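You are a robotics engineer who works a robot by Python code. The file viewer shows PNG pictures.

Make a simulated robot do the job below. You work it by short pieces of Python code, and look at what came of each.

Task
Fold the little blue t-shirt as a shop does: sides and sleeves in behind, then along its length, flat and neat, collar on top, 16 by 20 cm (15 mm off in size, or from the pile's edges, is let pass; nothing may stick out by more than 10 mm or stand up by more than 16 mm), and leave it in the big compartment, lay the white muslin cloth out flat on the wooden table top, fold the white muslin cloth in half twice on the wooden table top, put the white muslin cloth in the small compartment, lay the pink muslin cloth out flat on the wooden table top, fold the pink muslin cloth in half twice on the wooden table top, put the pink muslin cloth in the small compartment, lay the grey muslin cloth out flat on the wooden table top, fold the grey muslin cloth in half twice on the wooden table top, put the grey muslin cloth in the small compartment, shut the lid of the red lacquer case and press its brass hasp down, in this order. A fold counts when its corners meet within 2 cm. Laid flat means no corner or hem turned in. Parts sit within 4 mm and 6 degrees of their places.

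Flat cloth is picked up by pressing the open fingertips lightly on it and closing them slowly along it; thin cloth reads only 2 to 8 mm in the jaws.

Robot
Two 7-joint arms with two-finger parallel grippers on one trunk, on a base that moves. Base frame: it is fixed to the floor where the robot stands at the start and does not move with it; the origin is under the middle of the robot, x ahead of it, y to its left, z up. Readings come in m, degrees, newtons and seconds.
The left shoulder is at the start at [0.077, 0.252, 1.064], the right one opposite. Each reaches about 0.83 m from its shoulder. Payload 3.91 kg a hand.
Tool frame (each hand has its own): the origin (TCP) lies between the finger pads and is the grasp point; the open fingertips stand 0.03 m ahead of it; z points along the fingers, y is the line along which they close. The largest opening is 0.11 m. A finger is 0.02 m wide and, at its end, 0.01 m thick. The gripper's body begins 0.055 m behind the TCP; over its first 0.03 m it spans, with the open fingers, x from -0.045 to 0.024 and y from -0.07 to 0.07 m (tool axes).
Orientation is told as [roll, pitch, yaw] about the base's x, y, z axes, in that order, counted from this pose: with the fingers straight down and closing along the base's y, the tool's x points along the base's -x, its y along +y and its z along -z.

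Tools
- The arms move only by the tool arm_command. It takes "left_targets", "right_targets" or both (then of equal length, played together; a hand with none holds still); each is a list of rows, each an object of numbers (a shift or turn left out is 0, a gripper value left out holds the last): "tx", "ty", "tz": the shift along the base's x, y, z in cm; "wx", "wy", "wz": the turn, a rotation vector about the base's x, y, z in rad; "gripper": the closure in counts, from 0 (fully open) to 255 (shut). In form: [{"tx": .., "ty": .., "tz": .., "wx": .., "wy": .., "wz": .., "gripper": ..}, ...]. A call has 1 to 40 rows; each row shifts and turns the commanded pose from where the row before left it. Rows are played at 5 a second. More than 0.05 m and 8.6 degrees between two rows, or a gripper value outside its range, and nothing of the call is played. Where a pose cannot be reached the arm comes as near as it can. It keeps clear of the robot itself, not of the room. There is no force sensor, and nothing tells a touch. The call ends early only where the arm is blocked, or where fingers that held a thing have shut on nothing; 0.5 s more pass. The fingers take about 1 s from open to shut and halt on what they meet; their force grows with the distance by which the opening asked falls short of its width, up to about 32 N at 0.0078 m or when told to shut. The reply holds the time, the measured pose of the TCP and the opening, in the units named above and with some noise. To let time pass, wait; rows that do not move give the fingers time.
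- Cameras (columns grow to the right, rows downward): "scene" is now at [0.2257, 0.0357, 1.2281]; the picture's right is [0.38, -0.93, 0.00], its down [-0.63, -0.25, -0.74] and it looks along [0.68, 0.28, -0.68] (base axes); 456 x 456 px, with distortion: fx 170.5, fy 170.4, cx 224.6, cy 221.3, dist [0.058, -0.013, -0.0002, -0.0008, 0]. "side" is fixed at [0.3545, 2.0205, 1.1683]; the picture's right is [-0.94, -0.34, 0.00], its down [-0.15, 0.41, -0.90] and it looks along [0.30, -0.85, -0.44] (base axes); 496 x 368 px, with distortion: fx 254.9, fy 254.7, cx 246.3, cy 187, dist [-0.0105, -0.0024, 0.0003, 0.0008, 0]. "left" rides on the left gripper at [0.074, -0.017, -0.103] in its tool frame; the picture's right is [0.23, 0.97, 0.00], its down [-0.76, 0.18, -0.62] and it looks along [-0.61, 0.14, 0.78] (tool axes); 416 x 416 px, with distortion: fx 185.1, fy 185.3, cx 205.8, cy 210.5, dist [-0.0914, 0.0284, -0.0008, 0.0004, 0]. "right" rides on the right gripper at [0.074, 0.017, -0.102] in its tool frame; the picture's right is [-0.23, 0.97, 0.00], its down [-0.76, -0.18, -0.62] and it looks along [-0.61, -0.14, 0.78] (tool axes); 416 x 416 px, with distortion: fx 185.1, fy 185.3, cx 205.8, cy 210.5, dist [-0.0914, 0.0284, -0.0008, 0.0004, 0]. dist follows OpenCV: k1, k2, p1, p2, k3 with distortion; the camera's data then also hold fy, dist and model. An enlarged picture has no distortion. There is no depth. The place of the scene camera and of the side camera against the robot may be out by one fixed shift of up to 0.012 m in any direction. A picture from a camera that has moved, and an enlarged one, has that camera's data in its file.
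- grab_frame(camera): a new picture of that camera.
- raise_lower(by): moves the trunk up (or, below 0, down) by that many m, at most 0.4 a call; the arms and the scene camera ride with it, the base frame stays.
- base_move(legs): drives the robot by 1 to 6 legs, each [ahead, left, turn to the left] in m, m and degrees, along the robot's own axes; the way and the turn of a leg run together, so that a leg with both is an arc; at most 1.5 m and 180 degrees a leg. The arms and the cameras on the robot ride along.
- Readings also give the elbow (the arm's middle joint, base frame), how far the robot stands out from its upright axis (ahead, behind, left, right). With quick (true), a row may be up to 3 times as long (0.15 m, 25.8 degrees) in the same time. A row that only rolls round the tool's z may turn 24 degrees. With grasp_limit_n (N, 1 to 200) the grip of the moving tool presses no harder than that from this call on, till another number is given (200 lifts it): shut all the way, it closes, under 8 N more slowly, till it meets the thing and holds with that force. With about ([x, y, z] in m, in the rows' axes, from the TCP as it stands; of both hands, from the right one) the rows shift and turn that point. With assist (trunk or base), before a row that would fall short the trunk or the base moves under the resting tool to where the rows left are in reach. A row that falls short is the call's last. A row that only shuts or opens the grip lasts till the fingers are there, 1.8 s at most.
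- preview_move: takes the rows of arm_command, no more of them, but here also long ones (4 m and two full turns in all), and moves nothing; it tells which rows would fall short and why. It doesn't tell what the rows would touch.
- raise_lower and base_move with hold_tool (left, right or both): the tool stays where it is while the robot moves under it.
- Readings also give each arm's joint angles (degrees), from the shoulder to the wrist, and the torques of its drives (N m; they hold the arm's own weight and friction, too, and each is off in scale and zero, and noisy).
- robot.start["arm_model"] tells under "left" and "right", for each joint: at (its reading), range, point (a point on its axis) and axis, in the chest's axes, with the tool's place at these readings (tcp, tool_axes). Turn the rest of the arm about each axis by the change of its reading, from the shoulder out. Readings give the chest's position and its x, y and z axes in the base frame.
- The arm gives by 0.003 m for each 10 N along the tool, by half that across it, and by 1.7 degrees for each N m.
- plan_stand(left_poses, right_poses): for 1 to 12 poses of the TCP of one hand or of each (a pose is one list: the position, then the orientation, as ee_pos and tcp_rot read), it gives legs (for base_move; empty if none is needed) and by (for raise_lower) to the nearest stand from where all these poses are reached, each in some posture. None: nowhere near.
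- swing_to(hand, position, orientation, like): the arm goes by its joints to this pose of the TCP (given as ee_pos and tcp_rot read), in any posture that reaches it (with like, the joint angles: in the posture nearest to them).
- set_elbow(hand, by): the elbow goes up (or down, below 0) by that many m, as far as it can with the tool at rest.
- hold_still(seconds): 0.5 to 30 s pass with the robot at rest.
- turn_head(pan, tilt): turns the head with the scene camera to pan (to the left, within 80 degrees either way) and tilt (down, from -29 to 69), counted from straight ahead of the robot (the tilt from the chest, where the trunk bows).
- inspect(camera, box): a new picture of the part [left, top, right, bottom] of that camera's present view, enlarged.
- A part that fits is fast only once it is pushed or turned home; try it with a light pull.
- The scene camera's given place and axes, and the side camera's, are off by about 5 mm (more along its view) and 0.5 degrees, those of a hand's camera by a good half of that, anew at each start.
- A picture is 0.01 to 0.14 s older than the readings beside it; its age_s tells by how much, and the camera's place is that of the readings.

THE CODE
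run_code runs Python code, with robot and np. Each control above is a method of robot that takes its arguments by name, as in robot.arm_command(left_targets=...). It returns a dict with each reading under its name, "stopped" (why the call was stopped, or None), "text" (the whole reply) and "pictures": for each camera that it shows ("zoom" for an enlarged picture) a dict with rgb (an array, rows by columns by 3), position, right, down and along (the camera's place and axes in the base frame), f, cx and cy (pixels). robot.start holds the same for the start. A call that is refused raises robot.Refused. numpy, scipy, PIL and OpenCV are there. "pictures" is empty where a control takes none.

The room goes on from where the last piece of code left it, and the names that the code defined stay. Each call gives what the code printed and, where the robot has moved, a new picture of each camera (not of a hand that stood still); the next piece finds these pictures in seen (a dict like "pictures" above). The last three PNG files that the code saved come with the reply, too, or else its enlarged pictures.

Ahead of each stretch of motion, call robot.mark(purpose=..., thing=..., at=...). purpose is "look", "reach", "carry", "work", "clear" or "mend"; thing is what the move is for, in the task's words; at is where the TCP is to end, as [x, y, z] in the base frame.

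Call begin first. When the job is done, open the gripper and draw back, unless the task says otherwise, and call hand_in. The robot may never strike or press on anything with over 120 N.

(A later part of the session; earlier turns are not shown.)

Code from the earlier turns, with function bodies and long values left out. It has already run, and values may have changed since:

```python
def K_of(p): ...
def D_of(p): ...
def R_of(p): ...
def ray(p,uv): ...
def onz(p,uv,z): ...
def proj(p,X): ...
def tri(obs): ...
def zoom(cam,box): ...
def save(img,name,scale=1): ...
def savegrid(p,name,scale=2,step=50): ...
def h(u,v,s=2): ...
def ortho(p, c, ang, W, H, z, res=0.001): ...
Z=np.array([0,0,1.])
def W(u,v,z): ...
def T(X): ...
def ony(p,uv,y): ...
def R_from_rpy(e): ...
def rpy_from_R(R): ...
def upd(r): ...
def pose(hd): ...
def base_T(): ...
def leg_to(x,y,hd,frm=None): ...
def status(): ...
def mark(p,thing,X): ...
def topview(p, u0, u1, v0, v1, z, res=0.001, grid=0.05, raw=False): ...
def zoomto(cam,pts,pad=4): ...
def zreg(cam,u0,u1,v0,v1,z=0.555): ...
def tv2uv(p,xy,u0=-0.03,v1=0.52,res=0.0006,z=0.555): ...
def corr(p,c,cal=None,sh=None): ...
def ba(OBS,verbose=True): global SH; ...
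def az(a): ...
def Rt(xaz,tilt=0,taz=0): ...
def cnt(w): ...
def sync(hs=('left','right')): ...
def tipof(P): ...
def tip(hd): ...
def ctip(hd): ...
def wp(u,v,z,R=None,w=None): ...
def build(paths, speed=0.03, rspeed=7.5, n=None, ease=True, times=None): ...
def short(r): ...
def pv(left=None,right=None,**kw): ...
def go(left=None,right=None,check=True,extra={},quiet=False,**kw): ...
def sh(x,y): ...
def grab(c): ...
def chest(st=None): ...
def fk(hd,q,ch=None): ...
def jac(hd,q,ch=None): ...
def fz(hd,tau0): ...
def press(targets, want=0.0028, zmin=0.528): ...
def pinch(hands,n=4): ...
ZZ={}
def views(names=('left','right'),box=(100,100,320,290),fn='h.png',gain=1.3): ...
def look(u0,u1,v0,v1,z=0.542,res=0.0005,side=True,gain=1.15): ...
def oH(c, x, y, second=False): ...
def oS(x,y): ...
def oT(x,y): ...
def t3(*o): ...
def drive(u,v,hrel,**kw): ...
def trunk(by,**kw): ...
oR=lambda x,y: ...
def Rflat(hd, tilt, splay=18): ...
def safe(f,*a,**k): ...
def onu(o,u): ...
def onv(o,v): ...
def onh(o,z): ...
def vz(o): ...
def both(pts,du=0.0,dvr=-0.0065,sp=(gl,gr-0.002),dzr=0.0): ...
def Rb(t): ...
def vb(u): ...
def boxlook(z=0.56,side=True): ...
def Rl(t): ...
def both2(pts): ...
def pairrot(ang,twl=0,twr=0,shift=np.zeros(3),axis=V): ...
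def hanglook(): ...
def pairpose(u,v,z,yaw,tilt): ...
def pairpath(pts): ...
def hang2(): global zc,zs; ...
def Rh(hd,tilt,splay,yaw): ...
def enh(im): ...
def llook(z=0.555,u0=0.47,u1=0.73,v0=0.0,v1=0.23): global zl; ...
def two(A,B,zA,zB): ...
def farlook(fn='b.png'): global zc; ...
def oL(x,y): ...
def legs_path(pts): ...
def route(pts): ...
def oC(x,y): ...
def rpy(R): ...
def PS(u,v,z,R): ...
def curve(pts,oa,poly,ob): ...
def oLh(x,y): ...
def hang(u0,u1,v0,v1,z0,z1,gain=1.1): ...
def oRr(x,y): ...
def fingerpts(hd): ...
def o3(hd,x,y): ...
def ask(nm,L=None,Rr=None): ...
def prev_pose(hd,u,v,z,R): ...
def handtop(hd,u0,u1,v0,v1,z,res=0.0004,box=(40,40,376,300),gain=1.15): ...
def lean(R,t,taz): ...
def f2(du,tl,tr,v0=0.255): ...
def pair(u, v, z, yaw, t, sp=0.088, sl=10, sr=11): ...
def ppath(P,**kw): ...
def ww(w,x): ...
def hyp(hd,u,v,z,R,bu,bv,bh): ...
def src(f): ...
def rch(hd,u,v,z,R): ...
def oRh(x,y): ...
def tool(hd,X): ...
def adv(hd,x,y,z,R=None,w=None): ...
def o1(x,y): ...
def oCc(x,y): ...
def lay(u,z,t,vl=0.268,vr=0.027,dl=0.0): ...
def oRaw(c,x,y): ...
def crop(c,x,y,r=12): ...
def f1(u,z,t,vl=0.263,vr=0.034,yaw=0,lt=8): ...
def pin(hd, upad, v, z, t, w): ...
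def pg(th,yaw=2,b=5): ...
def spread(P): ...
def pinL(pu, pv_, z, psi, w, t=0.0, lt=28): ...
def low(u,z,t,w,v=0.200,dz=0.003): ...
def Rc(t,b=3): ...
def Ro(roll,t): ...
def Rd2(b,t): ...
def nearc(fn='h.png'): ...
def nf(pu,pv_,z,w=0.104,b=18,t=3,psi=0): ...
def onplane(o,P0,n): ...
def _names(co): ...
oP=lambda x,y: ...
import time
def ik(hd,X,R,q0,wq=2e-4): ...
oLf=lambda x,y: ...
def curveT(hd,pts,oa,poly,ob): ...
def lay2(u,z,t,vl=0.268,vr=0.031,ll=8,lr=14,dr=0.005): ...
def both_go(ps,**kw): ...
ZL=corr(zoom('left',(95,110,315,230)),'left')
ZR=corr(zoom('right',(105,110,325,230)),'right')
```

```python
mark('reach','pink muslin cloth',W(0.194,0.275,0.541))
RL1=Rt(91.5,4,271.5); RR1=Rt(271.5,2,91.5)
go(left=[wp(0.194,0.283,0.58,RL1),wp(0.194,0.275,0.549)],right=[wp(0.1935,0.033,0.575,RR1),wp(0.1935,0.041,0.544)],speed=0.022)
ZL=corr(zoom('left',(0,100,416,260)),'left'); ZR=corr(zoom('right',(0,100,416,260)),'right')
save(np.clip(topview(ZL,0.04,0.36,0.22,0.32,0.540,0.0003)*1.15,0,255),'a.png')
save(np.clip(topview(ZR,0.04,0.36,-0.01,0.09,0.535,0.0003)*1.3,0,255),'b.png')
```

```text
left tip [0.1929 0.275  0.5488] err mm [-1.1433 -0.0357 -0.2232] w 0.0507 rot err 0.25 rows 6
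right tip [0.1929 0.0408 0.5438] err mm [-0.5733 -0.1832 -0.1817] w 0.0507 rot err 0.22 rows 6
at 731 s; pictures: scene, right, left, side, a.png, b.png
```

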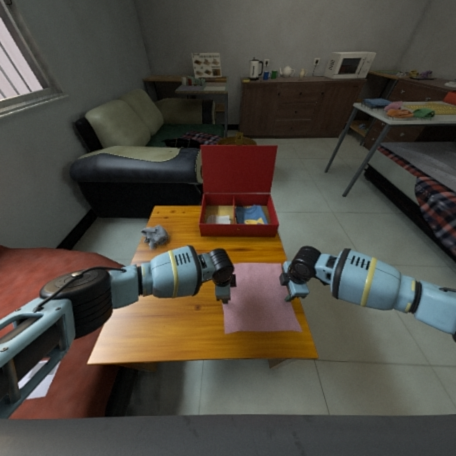

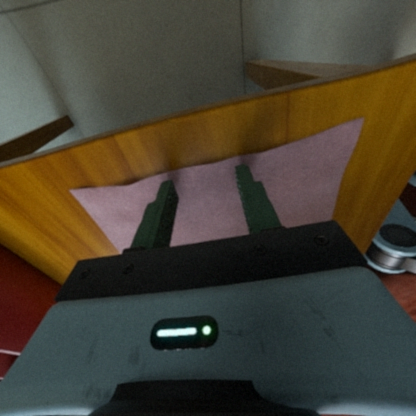

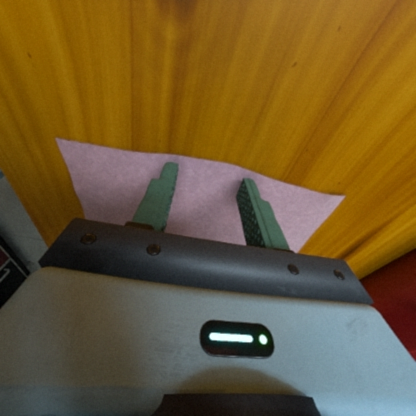

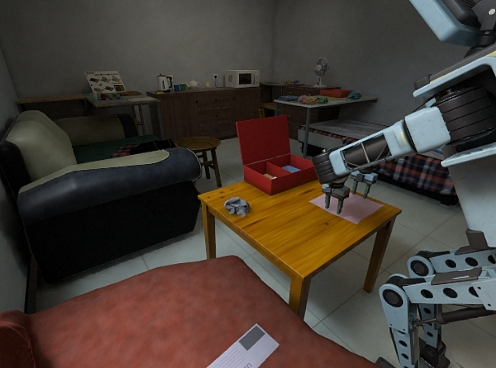

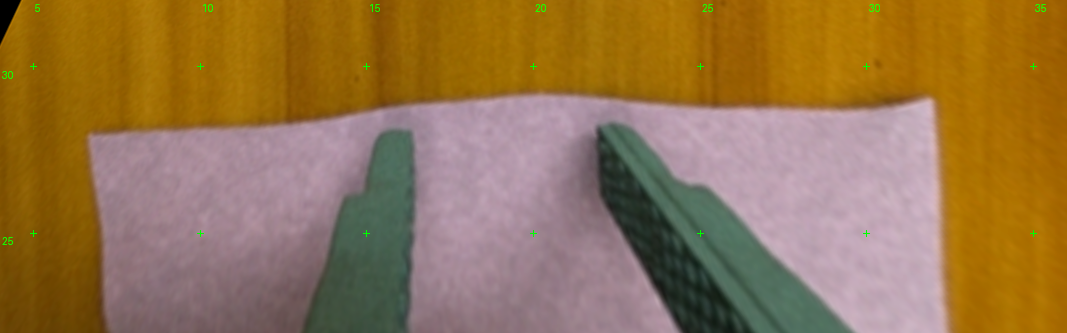

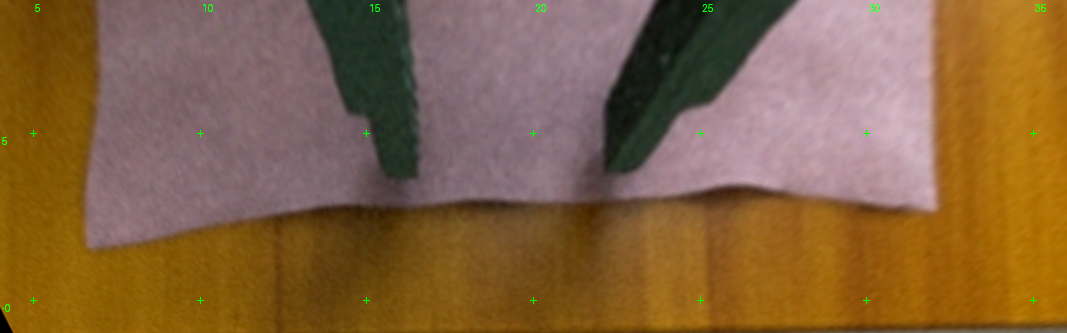

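```python
go(left=[wp(0.1968,0.276,0.5445),wp(0.1968,0.276,0.5395)],right=[wp(0.1948,0.040,0.5395),wp(0.1948,0.040,0.5343)],times=[1,2],ease=False)
mark('work','pink muslin cloth',W(0.148,0.276,0.554))
pinch(['left','right'],7)
go(left=[wp(0.1968,0.276,0.565)],right=[wp(0.1948,0.040,0.56)],n=3)
views(('left','right'),box=(90,90,330,260),gain=1.2)
look(0.04,0.40,-0.03,0.33)
```

```text
left tip [0.1965 0.2762 0.541 ] err mm [-0.3398  0.2058  1.4768] w 0.0499 rot err 0.18 rows 3
right tip [0.1946 0.0401 0.5358] err mm [-0.2236  0.1277  1.5165] w 0.0507 rot err 0.14 rows 3
left tip [0.1965 0.2759 0.5411] err mm [-0.3079 -0.1199  1.5738] w 0.0023 rot err 0.41 rows 7
right tip [0.1942 0.0399 0.5358] err mm [-0.5951 -0.0888  1.5183] w 0.0021 rot err 0.1 rows 7
left tip [0.1962 0.277  0.5648] err mm [-0.6139  0.9876 -0.2303] w 0.0023 rot err 0.22 rows 3
right tip [0.1941 0.0399 0.5603] err mm [-0.6774 -0.1428  0.3183] w 0.0021 rot err 0.14 rows 3
at 741 s; pictures: scene, right, left, side, h.png, b.png, a.png
```

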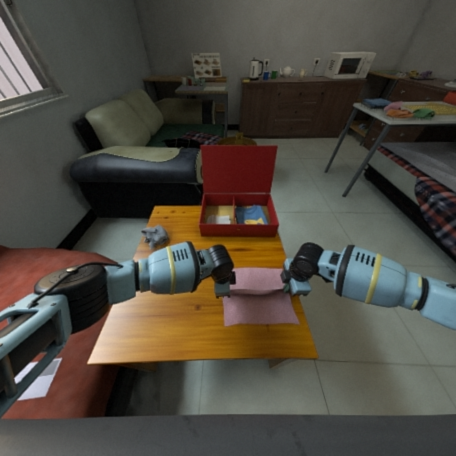

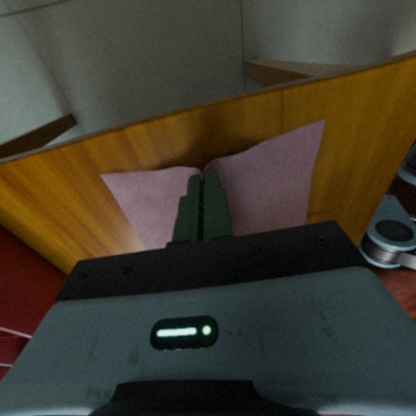

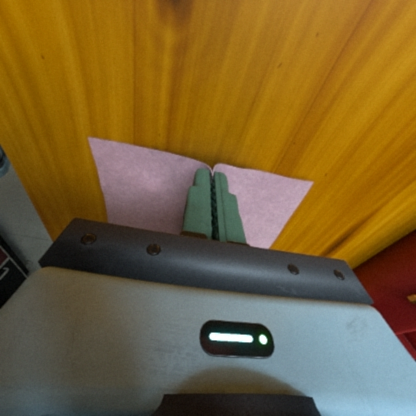

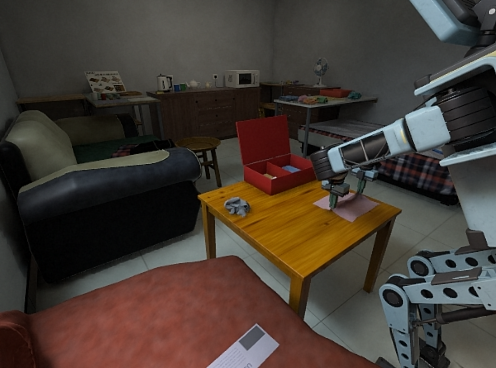

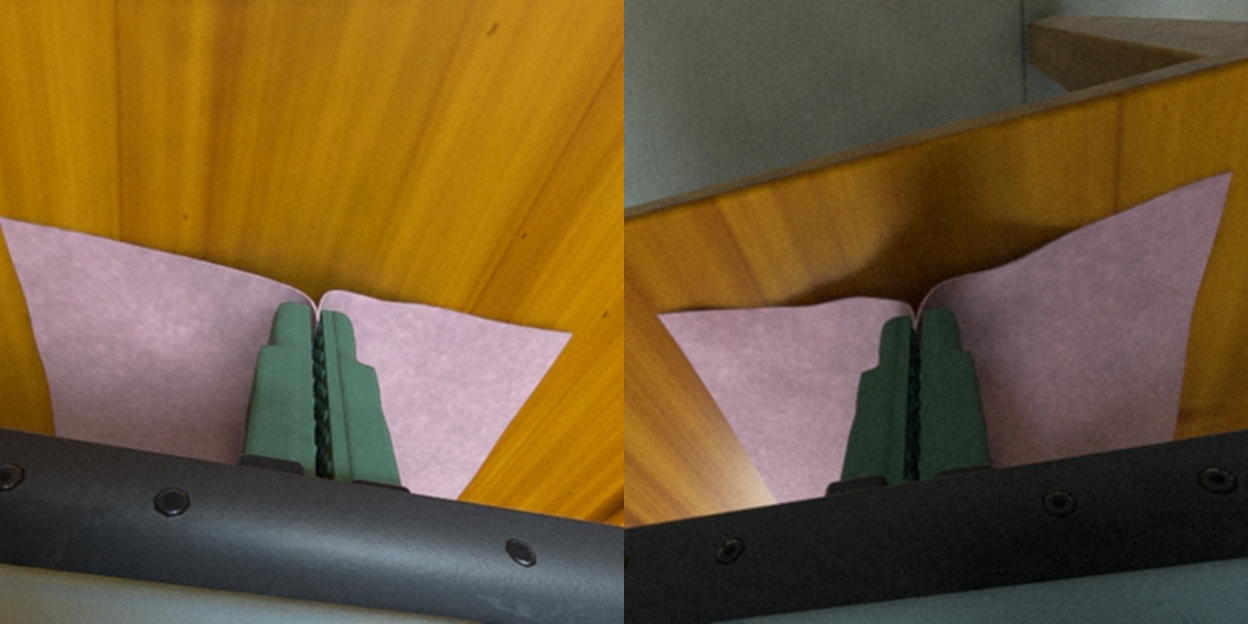

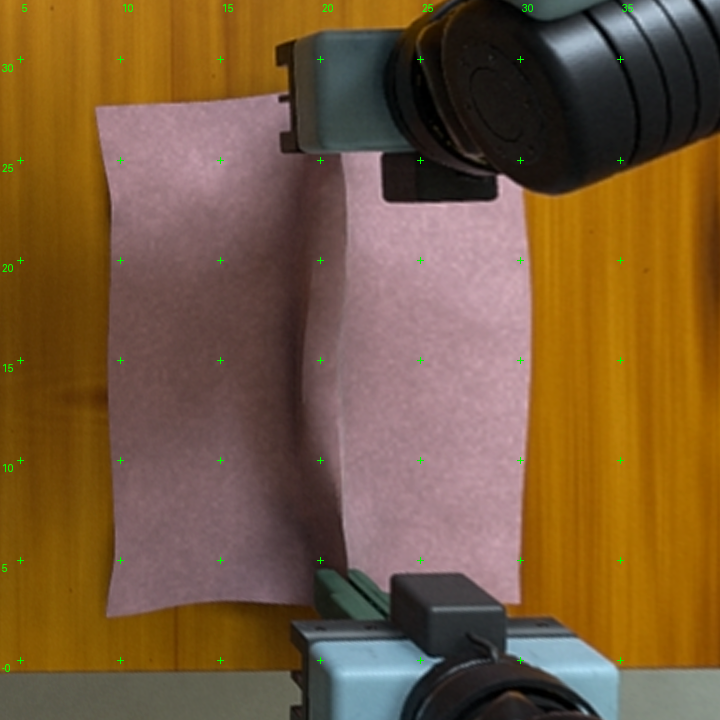

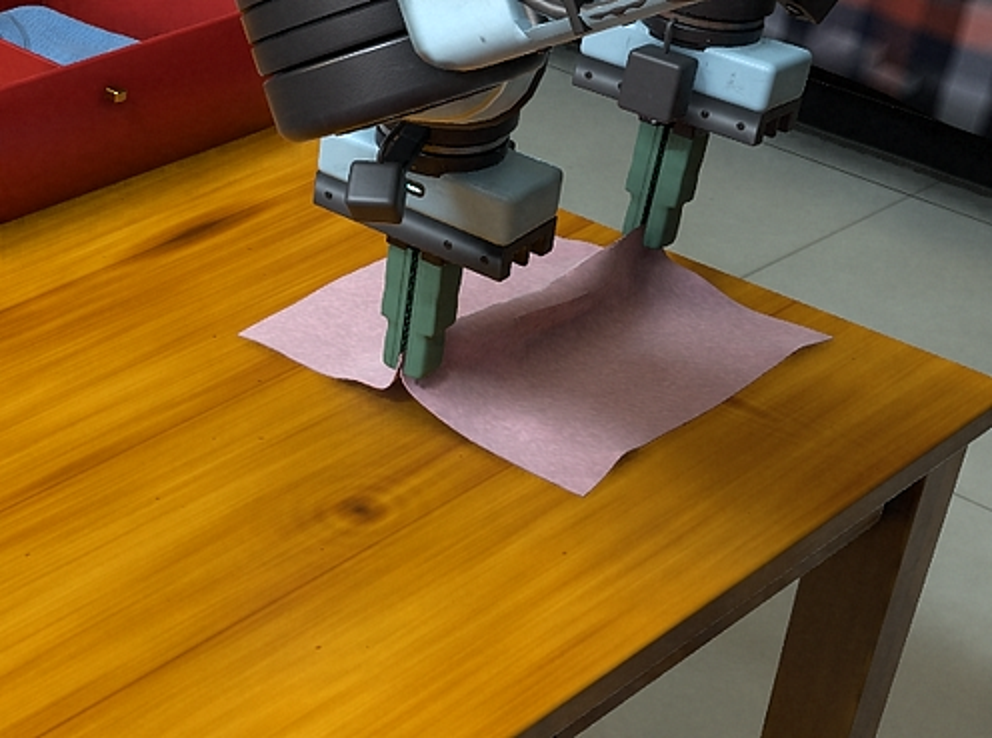

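```python
F=lambda u,z,t,lt=5,vl=0.276,vr=0.039: (wp(u+0.003,vl,z+0.005,lean(Rt(90,lt,270),t,180)),wp(u,vr,z,lean(Rt(270,2,90),t,180)))
both_go([F(0.194,0.605,0),F(0.165,0.662,4),F(0.065,0.668,12,7)],speed=0.025)
time.sleep(1.0)
views(('left','right'),box=(130,70,290,230),gain=1.2)
hang(0.0,0.14,0.0,0.30,0.53,0.68)
```

```text
left tip [0.0673 0.2769 0.6727] err mm [-0.6676  0.89   -0.3332] w 0.0023 rot err 0.15 rows 10
right tip [0.0641 0.039  0.668 ] err mm [-0.8585  0.0316 -0.0119] w 0.0021 rot err 0.32 rows 10
at 745 s; pictures: scene, right, left, side, h.png, b.png, a.png
```

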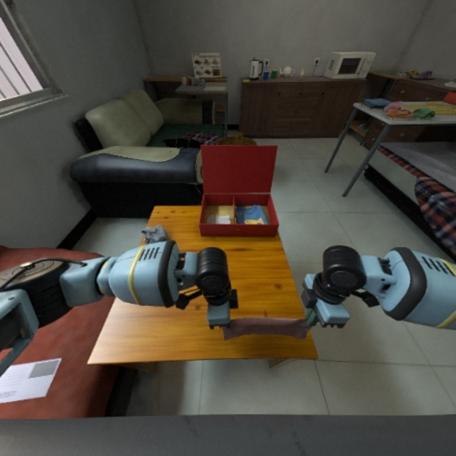

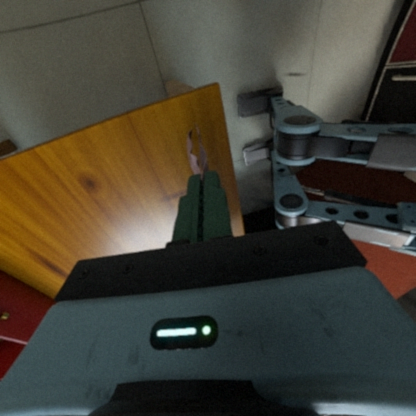

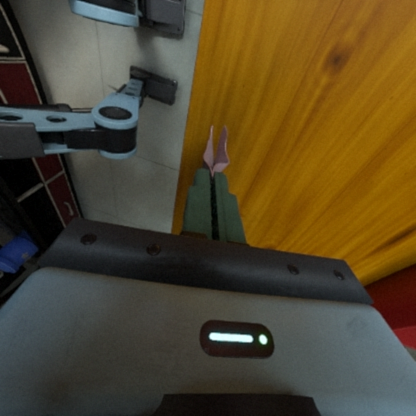

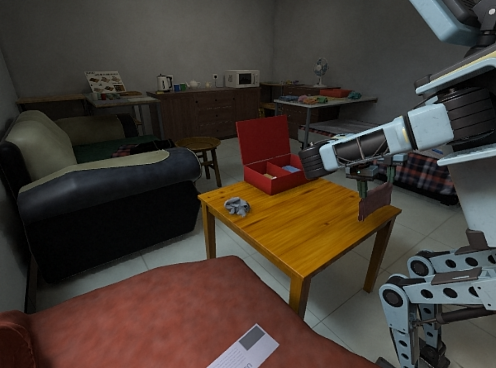

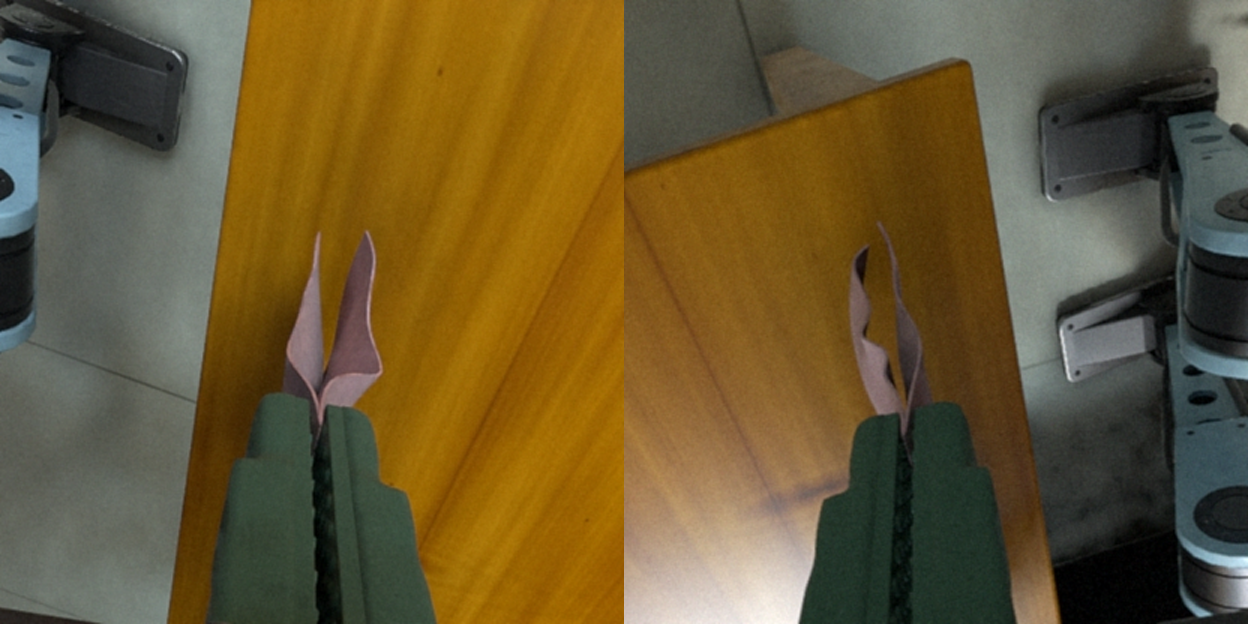

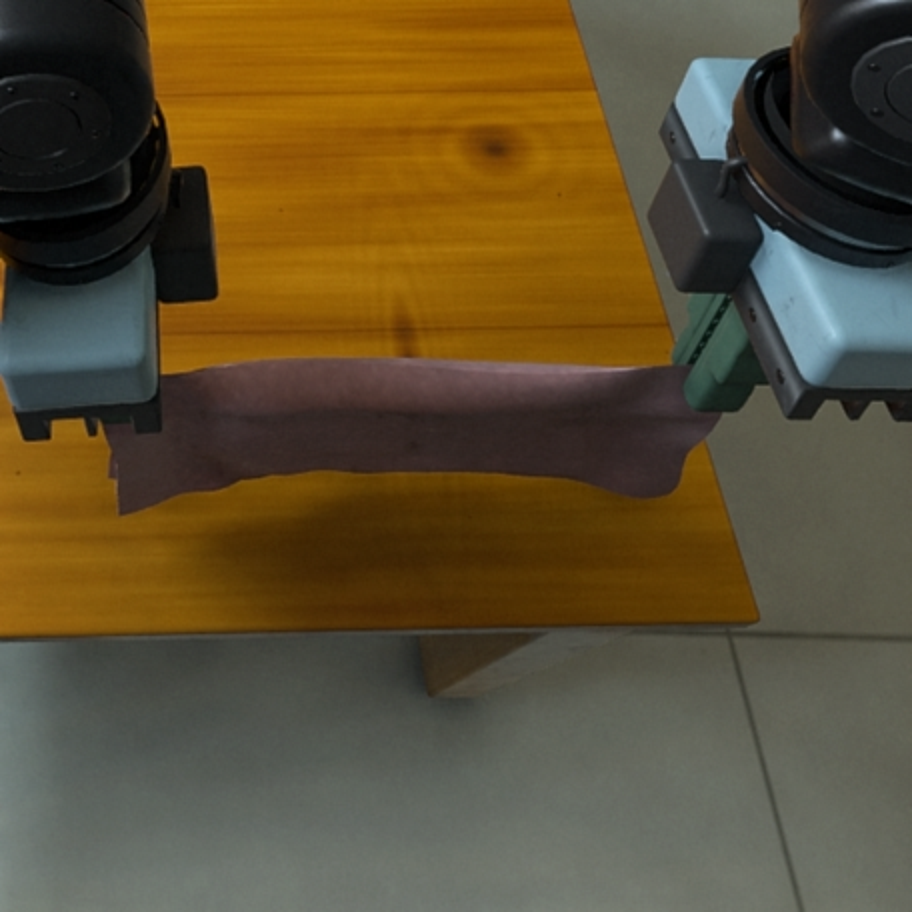

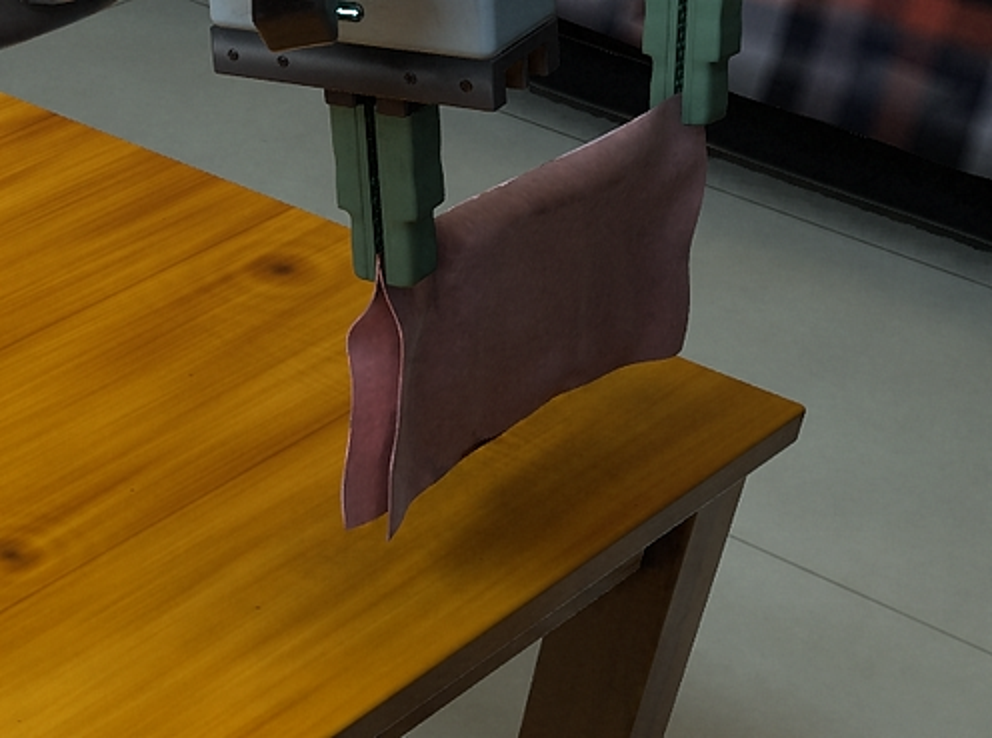

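```python
both_go([F(0.0,0.664,16,8),F(-0.022,0.642,20,8),F(0.0,0.626,24,8),F(0.05,0.606,28,9),F(0.10,0.582,32,11),F(0.143,0.556,34,12)],speed=0.02)
look(-0.02,0.24,-0.03,0.33)
views(('left','right'),box=(60,80,360,260),gain=1.2)
```

```text
left tip [0.1454 0.276  0.5607] err mm [-0.5768  0.0489 -0.2703] w 0.0023 rot err 0.29 rows 16
right tip [0.1421 0.0388 0.5561] err mm [-0.9438 -0.1662  0.0537] w 0.0021 rot err 0.36 rows 16
at 748 s; pictures: scene, right, left, side, b.png, a.png, h.png
```

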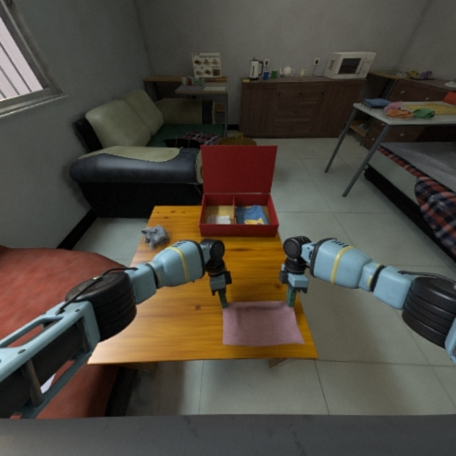

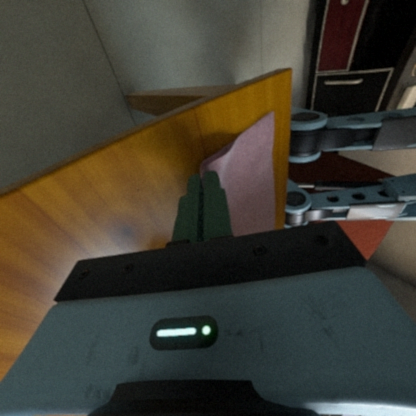

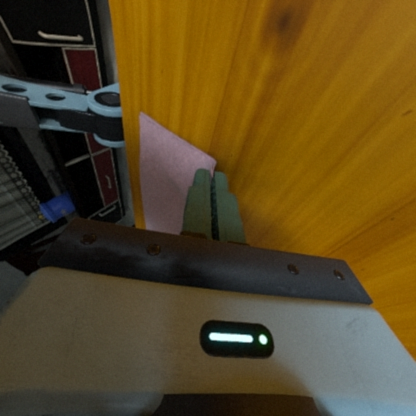

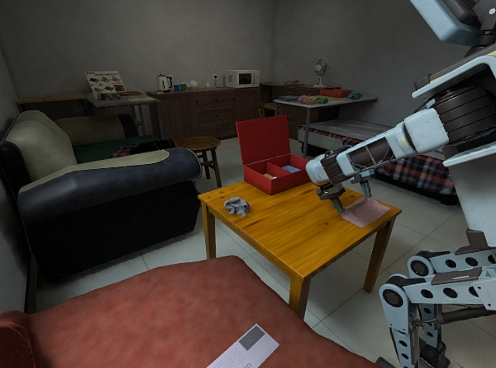

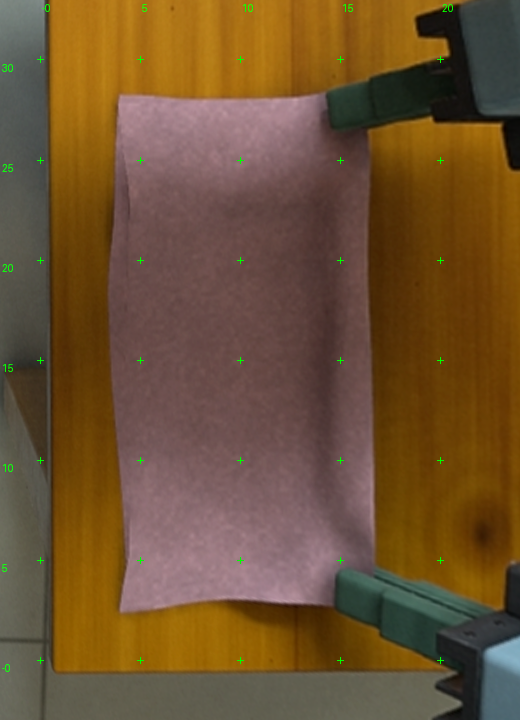

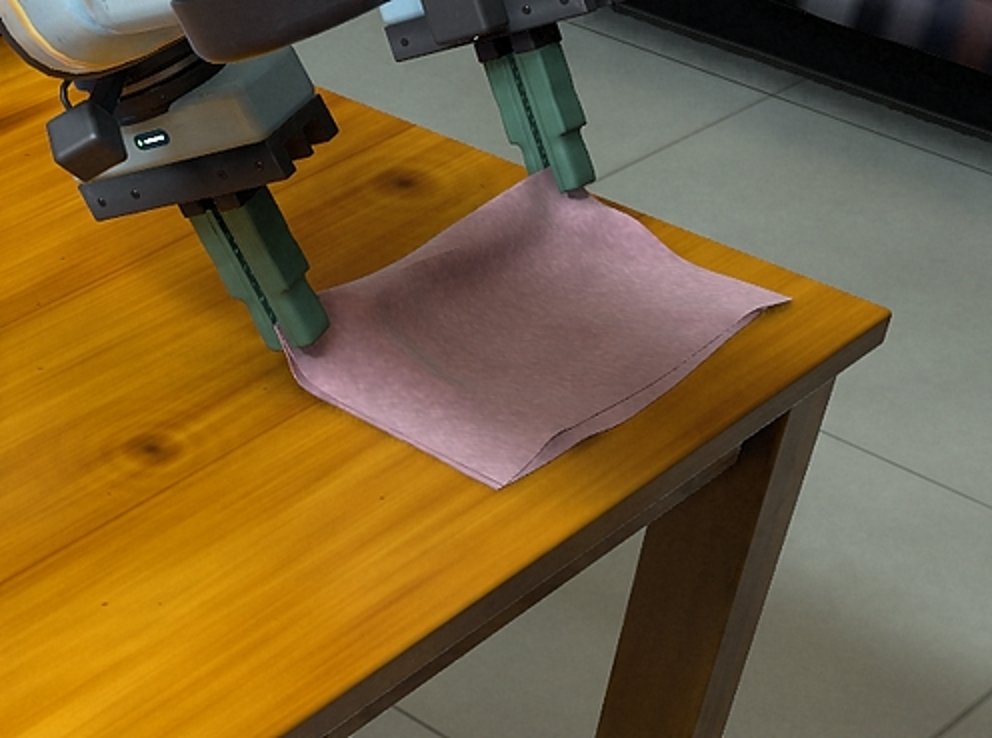

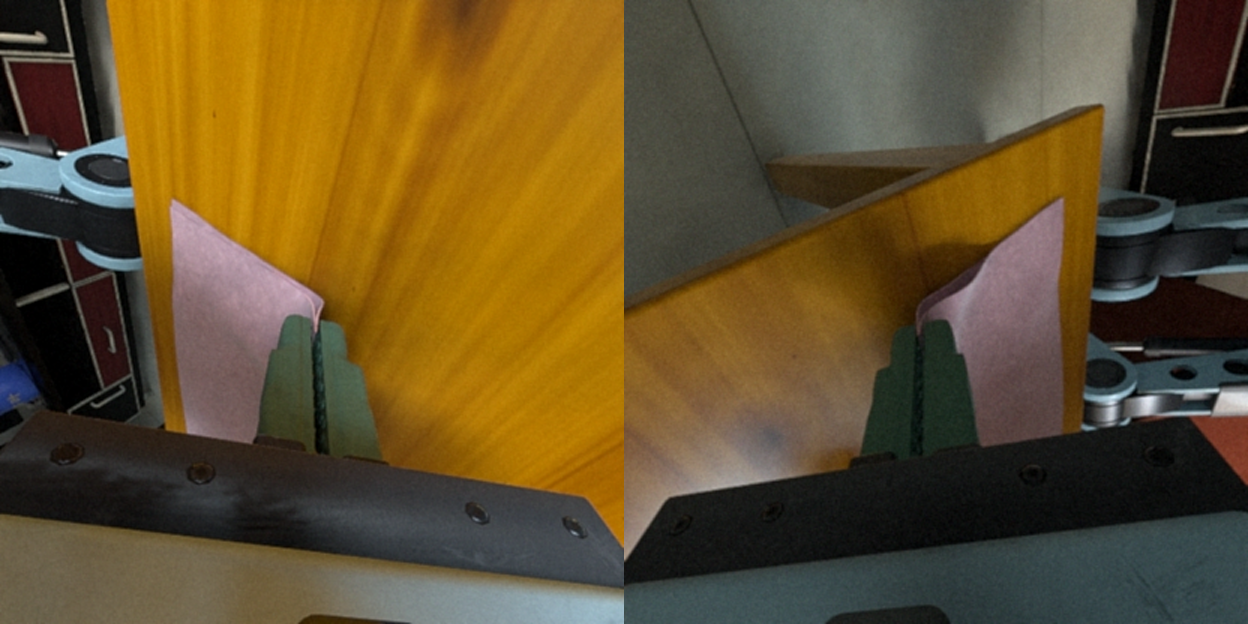

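```python
both_go([F(0.149,0.5495,34,12)],n=2)
mark('clear','pink muslin cloth',W(0.12,0.60,0.68))
go(left=[(None,None,0.016)],right=[(None,None,0.016)],n=2,ease=False)
go(left=[adv('left',0,0,-0.028),wp(0.18,0.31,0.62,lean(Rt(90,12,270),20,180)),wp(0.14,0.42,0.66,Rt(90,12,290),0.04)],right=[adv('right',0,0,-0.028),wp(0.17,0.02,0.615,lean(Rt(270,2,90),18,180),0.04),wp(0.13,0.0,0.61,Rt(270,2,90),0.055)],speed=0.028)
look(-0.02,0.24,-0.03,0.33)
views(('right',),box=(130,90,330,260),gain=1.3)
```

```text
left tip [0.1514 0.2768 0.554 ] err mm [-0.5846  0.7782 -0.4995] w 0.0023 rot err 0.33 rows 2
right tip [0.1487 0.0387 0.5495] err mm [-0.2769 -0.2979 -0.0186] w 0.0021 rot err 0.24 rows 2
left tip [0.1516 0.2767 0.5541] err mm [-0.3924  0.6639 -0.3995] w 0.0156 rot err 0.33 rows 2
right tip [0.1486 0.0389 0.5497] err mm [-0.4311 -0.0755  0.1691] w 0.0161 rot err 0.12 rows 2
left tip [0.1393 0.4201 0.6602] err mm [-0.6623  0.0939  0.1683] w 0.0408 rot err 0.28 rows 10
right tip [0.1292 0.0003 0.6102] err mm [-0.7755  0.2808  0.2201] w 0.0546 rot err 0.14 rows 10
at 753 s; pictures: scene, right, left, side, b.png, a.png, h.png
```

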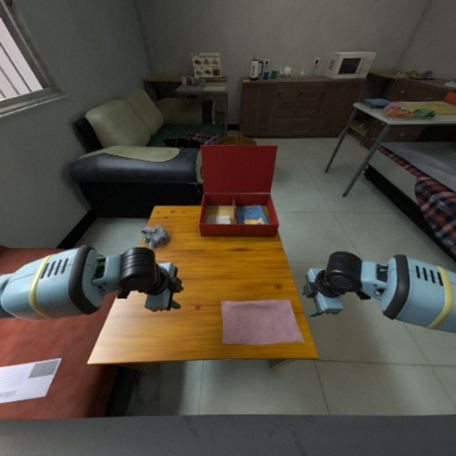

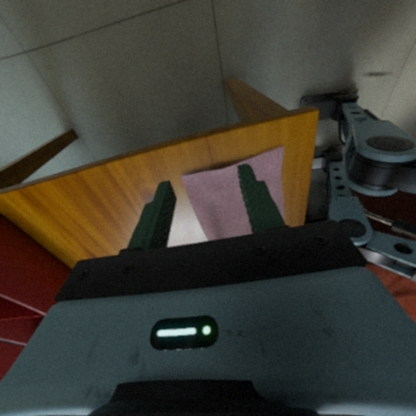

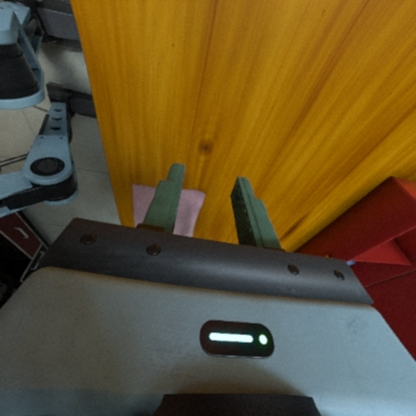

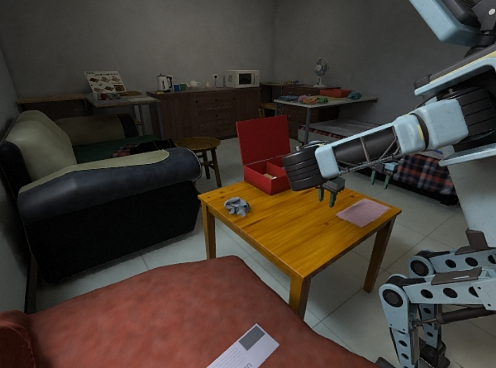

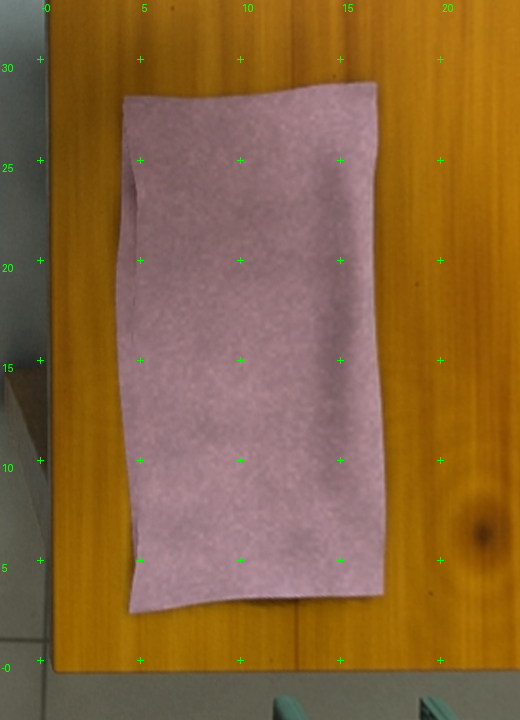

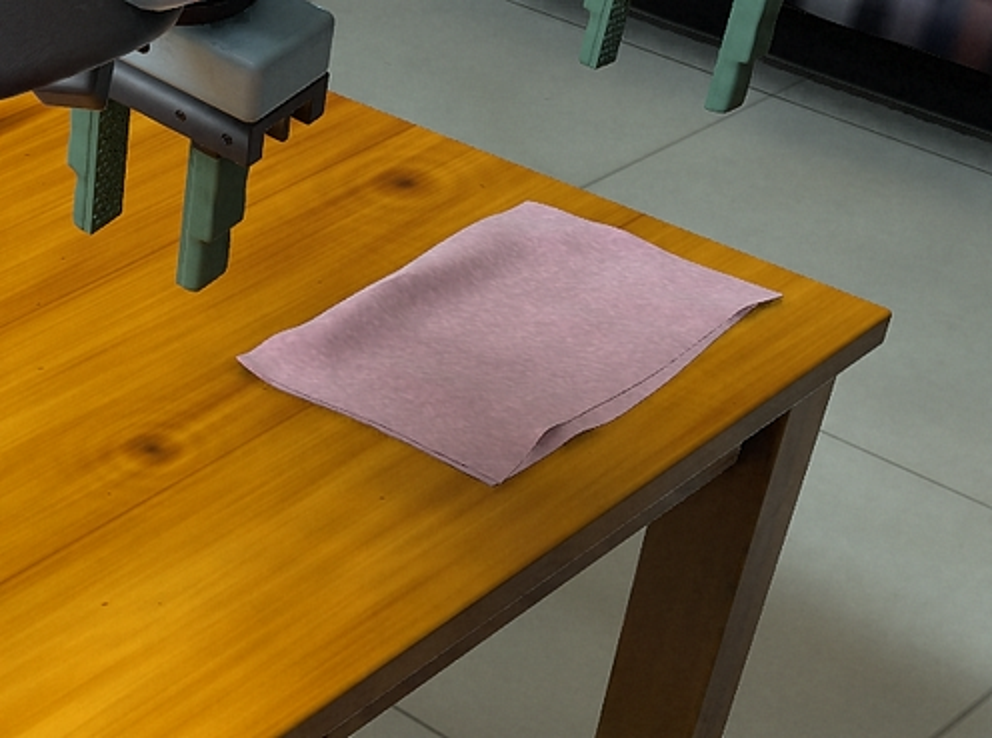

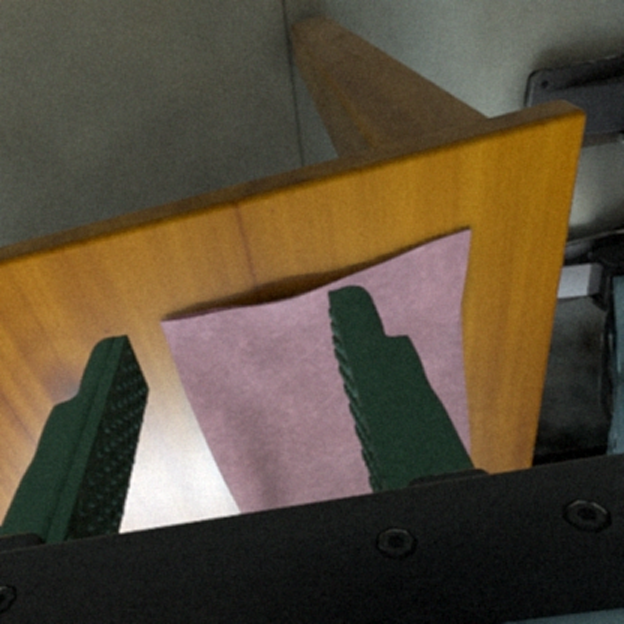

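```python
pts=[W(u,v,z_) for u in(0.03,0.08) for v in(0.01,0.08) for z_ in(0.535,0.548)]
ZZ['side']=corr(zoomto('side',pts),'side'); save(np.clip(ZZ['side']['rgb']*1.5,0,255),'a.png',2)
ZZ['right']=corr(zoom('right',(255,130,305,180)),'right'); save(np.clip(ZZ['right']['rgb']*1.6,0,255),'b.png',2)
```

```text
at 753 s; pictures: a.png, b.png
```

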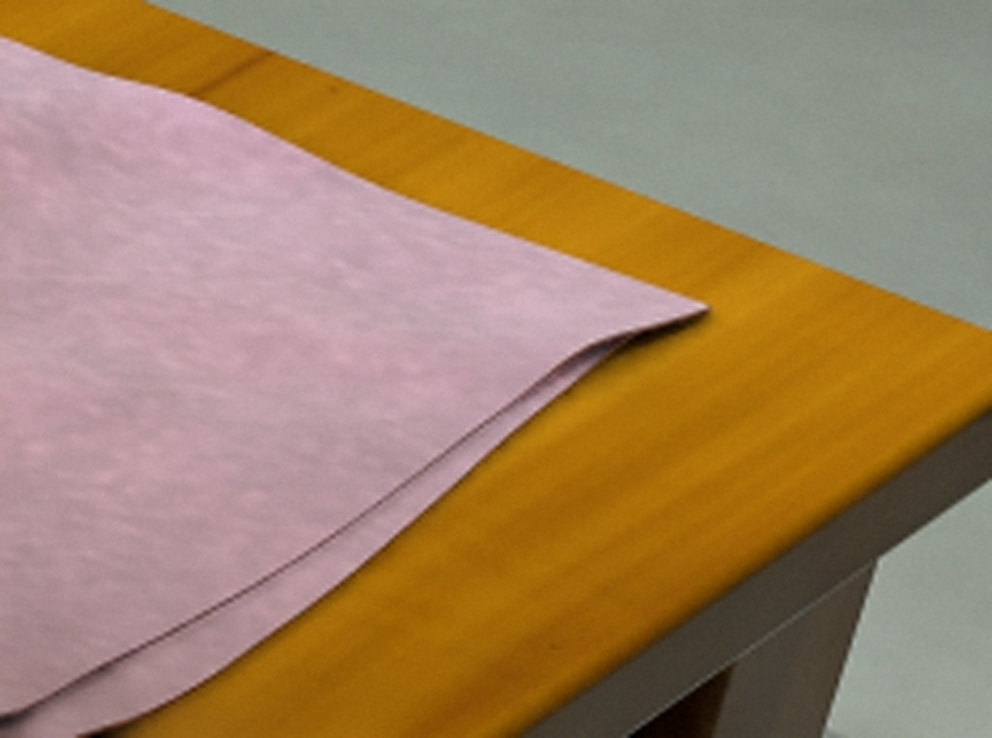

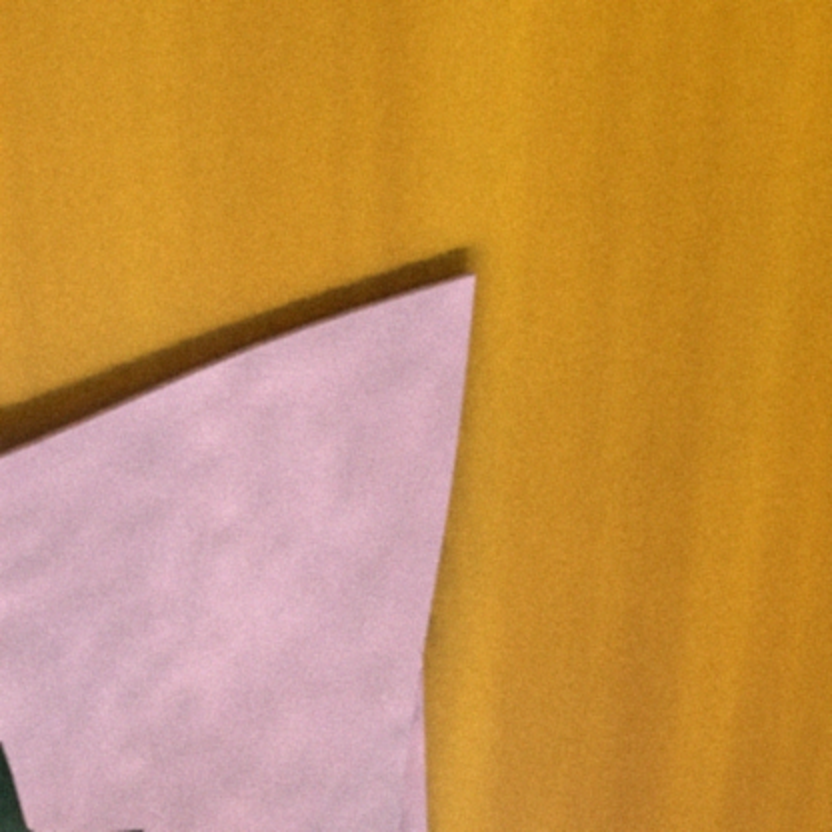

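```python
mark('work','pink muslin cloth',W(0.098,0.027,0.536))
go(left=[wp(0.13,0.54,0.675,Rt(90,12,290)),wp(0.12,0.60,0.68)],right=[wp(0.10,0.075,0.58,Rt(270,1,90)),wp(0.098,0.088,0.545)],speed=0.03)
go(right=[wp(0.098,0.088,0.536)],n=3)
go(right=[wp(0.098,0.026,0.5362)],speed=0.012)
go(right=[wp(0.098,0.024,0.556),wp(0.085,-0.02,0.60,lean(Rt(235,3,30),20,92),0.05),wp(0.07,-0.075,0.575,lean(Rt(182,5,2),58,92),0.05)],speed=0.025,rspeed=8.3)
look(-0.02,0.24,-0.08,0.28)
views(('right',),box=(110,90,330,270),gain=1.3)
```

```text
left tip [0.12   0.5996 0.6804] err mm [ 0.0279 -0.3689  0.3889] w 0.0408 rot err 0.36 rows 8
right tip [0.0978 0.0874 0.5452] err mm [-0.1669 -0.6286  0.2068] w 0.0546 rot err 0.35 rows 8
right tip [0.098  0.0881 0.5373] err mm [-0.0174  0.0625  1.3068] w 0.0546 rot err 0.3 rows 3
right tip [0.0973 0.0268 0.5374] err mm [-0.6824  0.7935  1.2077] w 0.0546 rot err 0.32 rows 7
right tip [ 0.0696 -0.0753  0.5751] err mm [-0.3658 -0.3355  0.1089] w 0.0515 rot err 0.12 rows 16
at 761 s; pictures: scene, right, left, side, b.png, a.png, h.png
```

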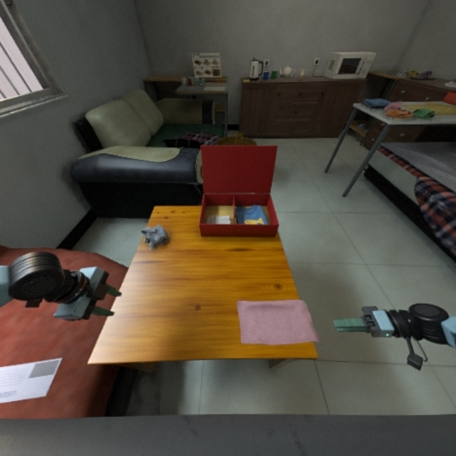

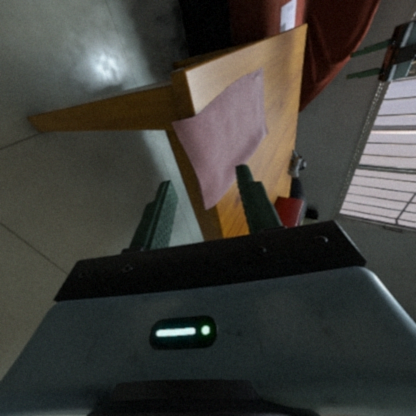

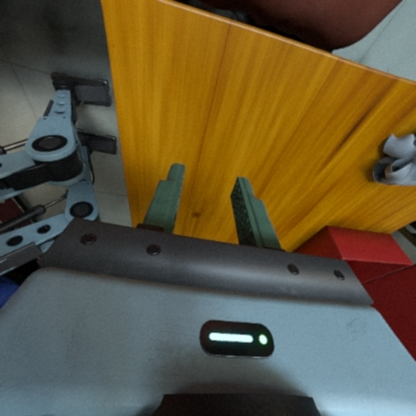

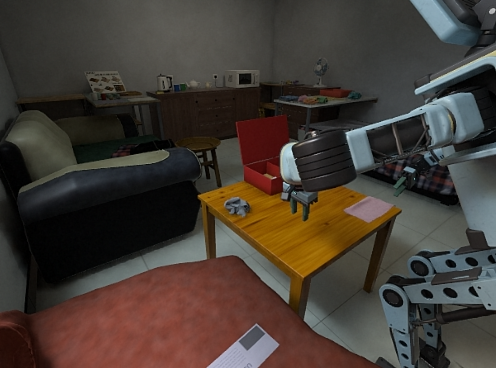

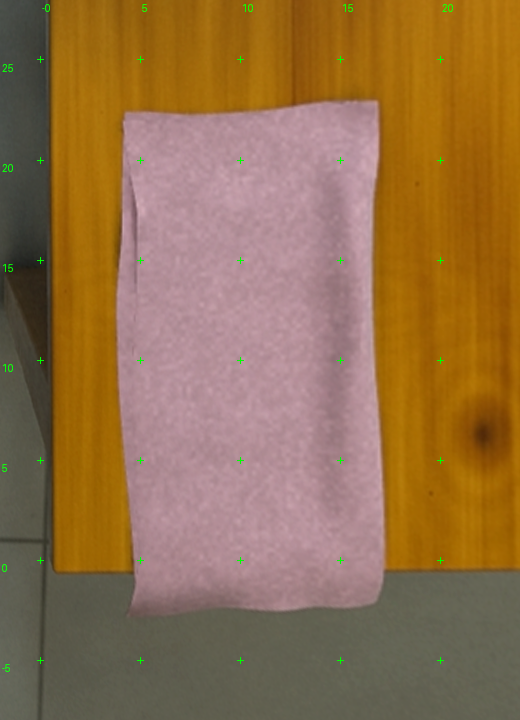

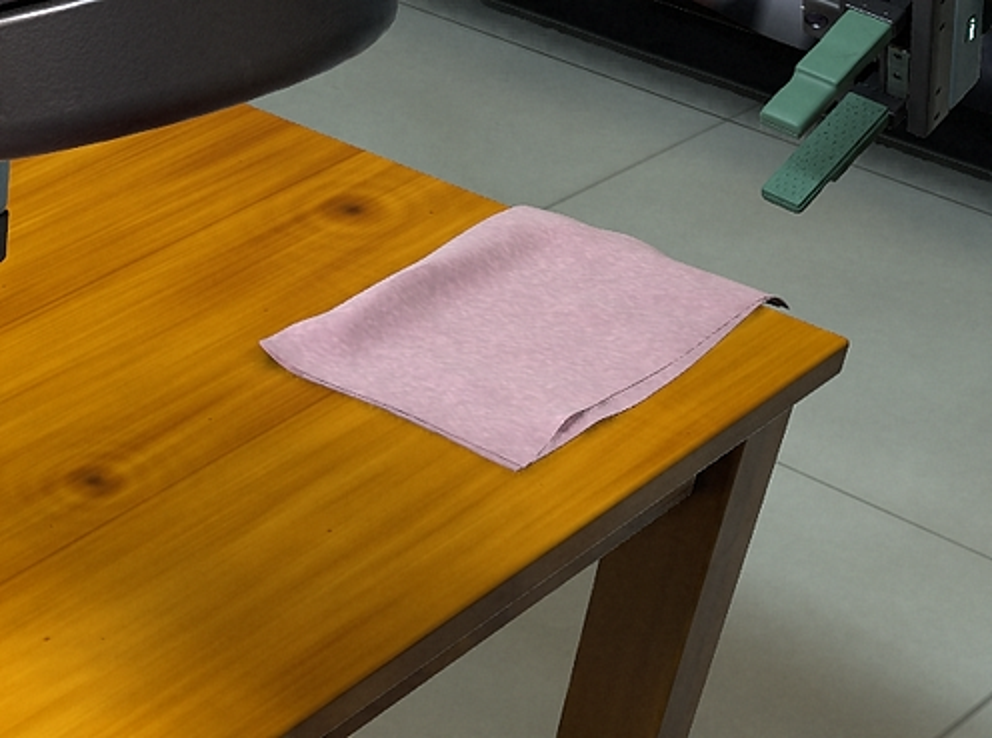

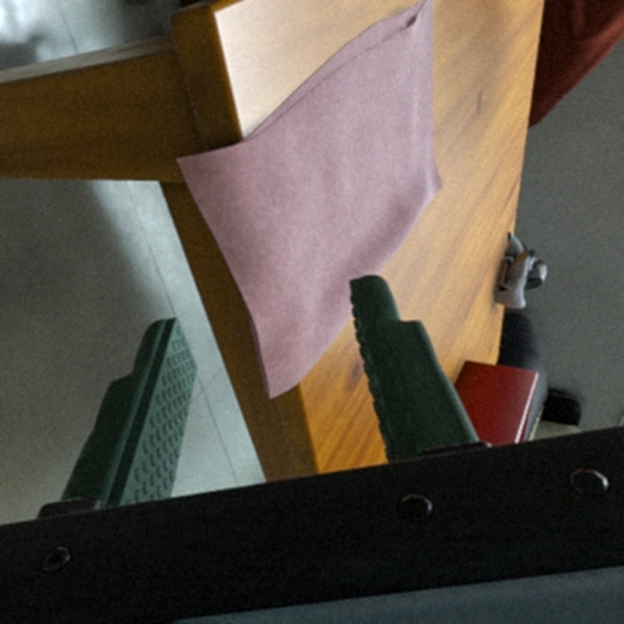

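```python
X,e=t3(oT(129,615),oH('right',178,159)); print('corner',X.round(4),e)
X,e=t3(oS(789,308),oH('right',178,159)); print('corner side',X.round(4),e)
curveT('right',[(160,614),(190,612),(240,608),(300,610)],oT,[(178,159),(200,205),(222,250),(245,295),(258,350),(270,397)],lambda x,y:oH('right',x,y))
print('table edge by right cam',onh(oH('right',243,140),0.535).round(4),onh(oH('right',300,385),0.535).round(4))
```

```text
corner [ 0.0415 -0.0349  0.5227] [6.3 6.3]
corner side [ 0.0391 -0.0352  0.5246] [4.7 4.7]
(160, 614) [213. 231.] [ 0.063  -0.0337  0.5271] [0. 0.] [ 0.0105 -0.0186  0.0602]
(190, 612) [228. 263.] [ 0.0778 -0.0319  0.5289] [0.1 0.1] [-0.0043 -0.0164  0.0617]
(240, 608) [249. 311.] [ 0.103  -0.0292  0.5302] [0. 0.] [-0.0294 -0.0144  0.0646]
(300, 610) [262. 365.] [ 0.1337 -0.0304  0.53  ] [0.1 0.1] [-0.0601 -0.0158  0.0655]
table edge by right cam [ 0.0371 -0.0114  0.535 ] [ 0.1626 -0.0102  0.535 ]
at 761 s; pictures: none, as the robot has not moved
```

```python
Rg=lean(Rt(182,5,2),64,92); Xg=W(0.064,-0.013,0.535)
mark('reach','pink muslin cloth',Xg)
go(right=[(Xg-0.04*Rg[:,2]-Z*0.006,Rg,0.05),(Xg-0.015*Rg[:,2]-Z*0.002,Rg,0.05),(Xg,Rg,0.05)],speed=0.016)
views(('right',),box=(130,90,310,260),gain=1.3,fn='a.png')
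go(right=[wp(0.064,-0.013,0.5395,None,0.0)],n=5,ease=False)
views(('right',),box=(130,90,310,260),gain=1.3)
```

```text
right tip [ 0.0632 -0.0126  0.5345] err mm [-0.7966  0.4138 -0.4893] w 0.0515 rot err 0.22 rows 7
right tip [ 0.0636 -0.0134  0.5396] err mm [-0.3953 -0.3745  0.0577] w 0.0021 rot err 0.16 rows 5
at 765 s; pictures: scene, right, side, a.png, h.png
```

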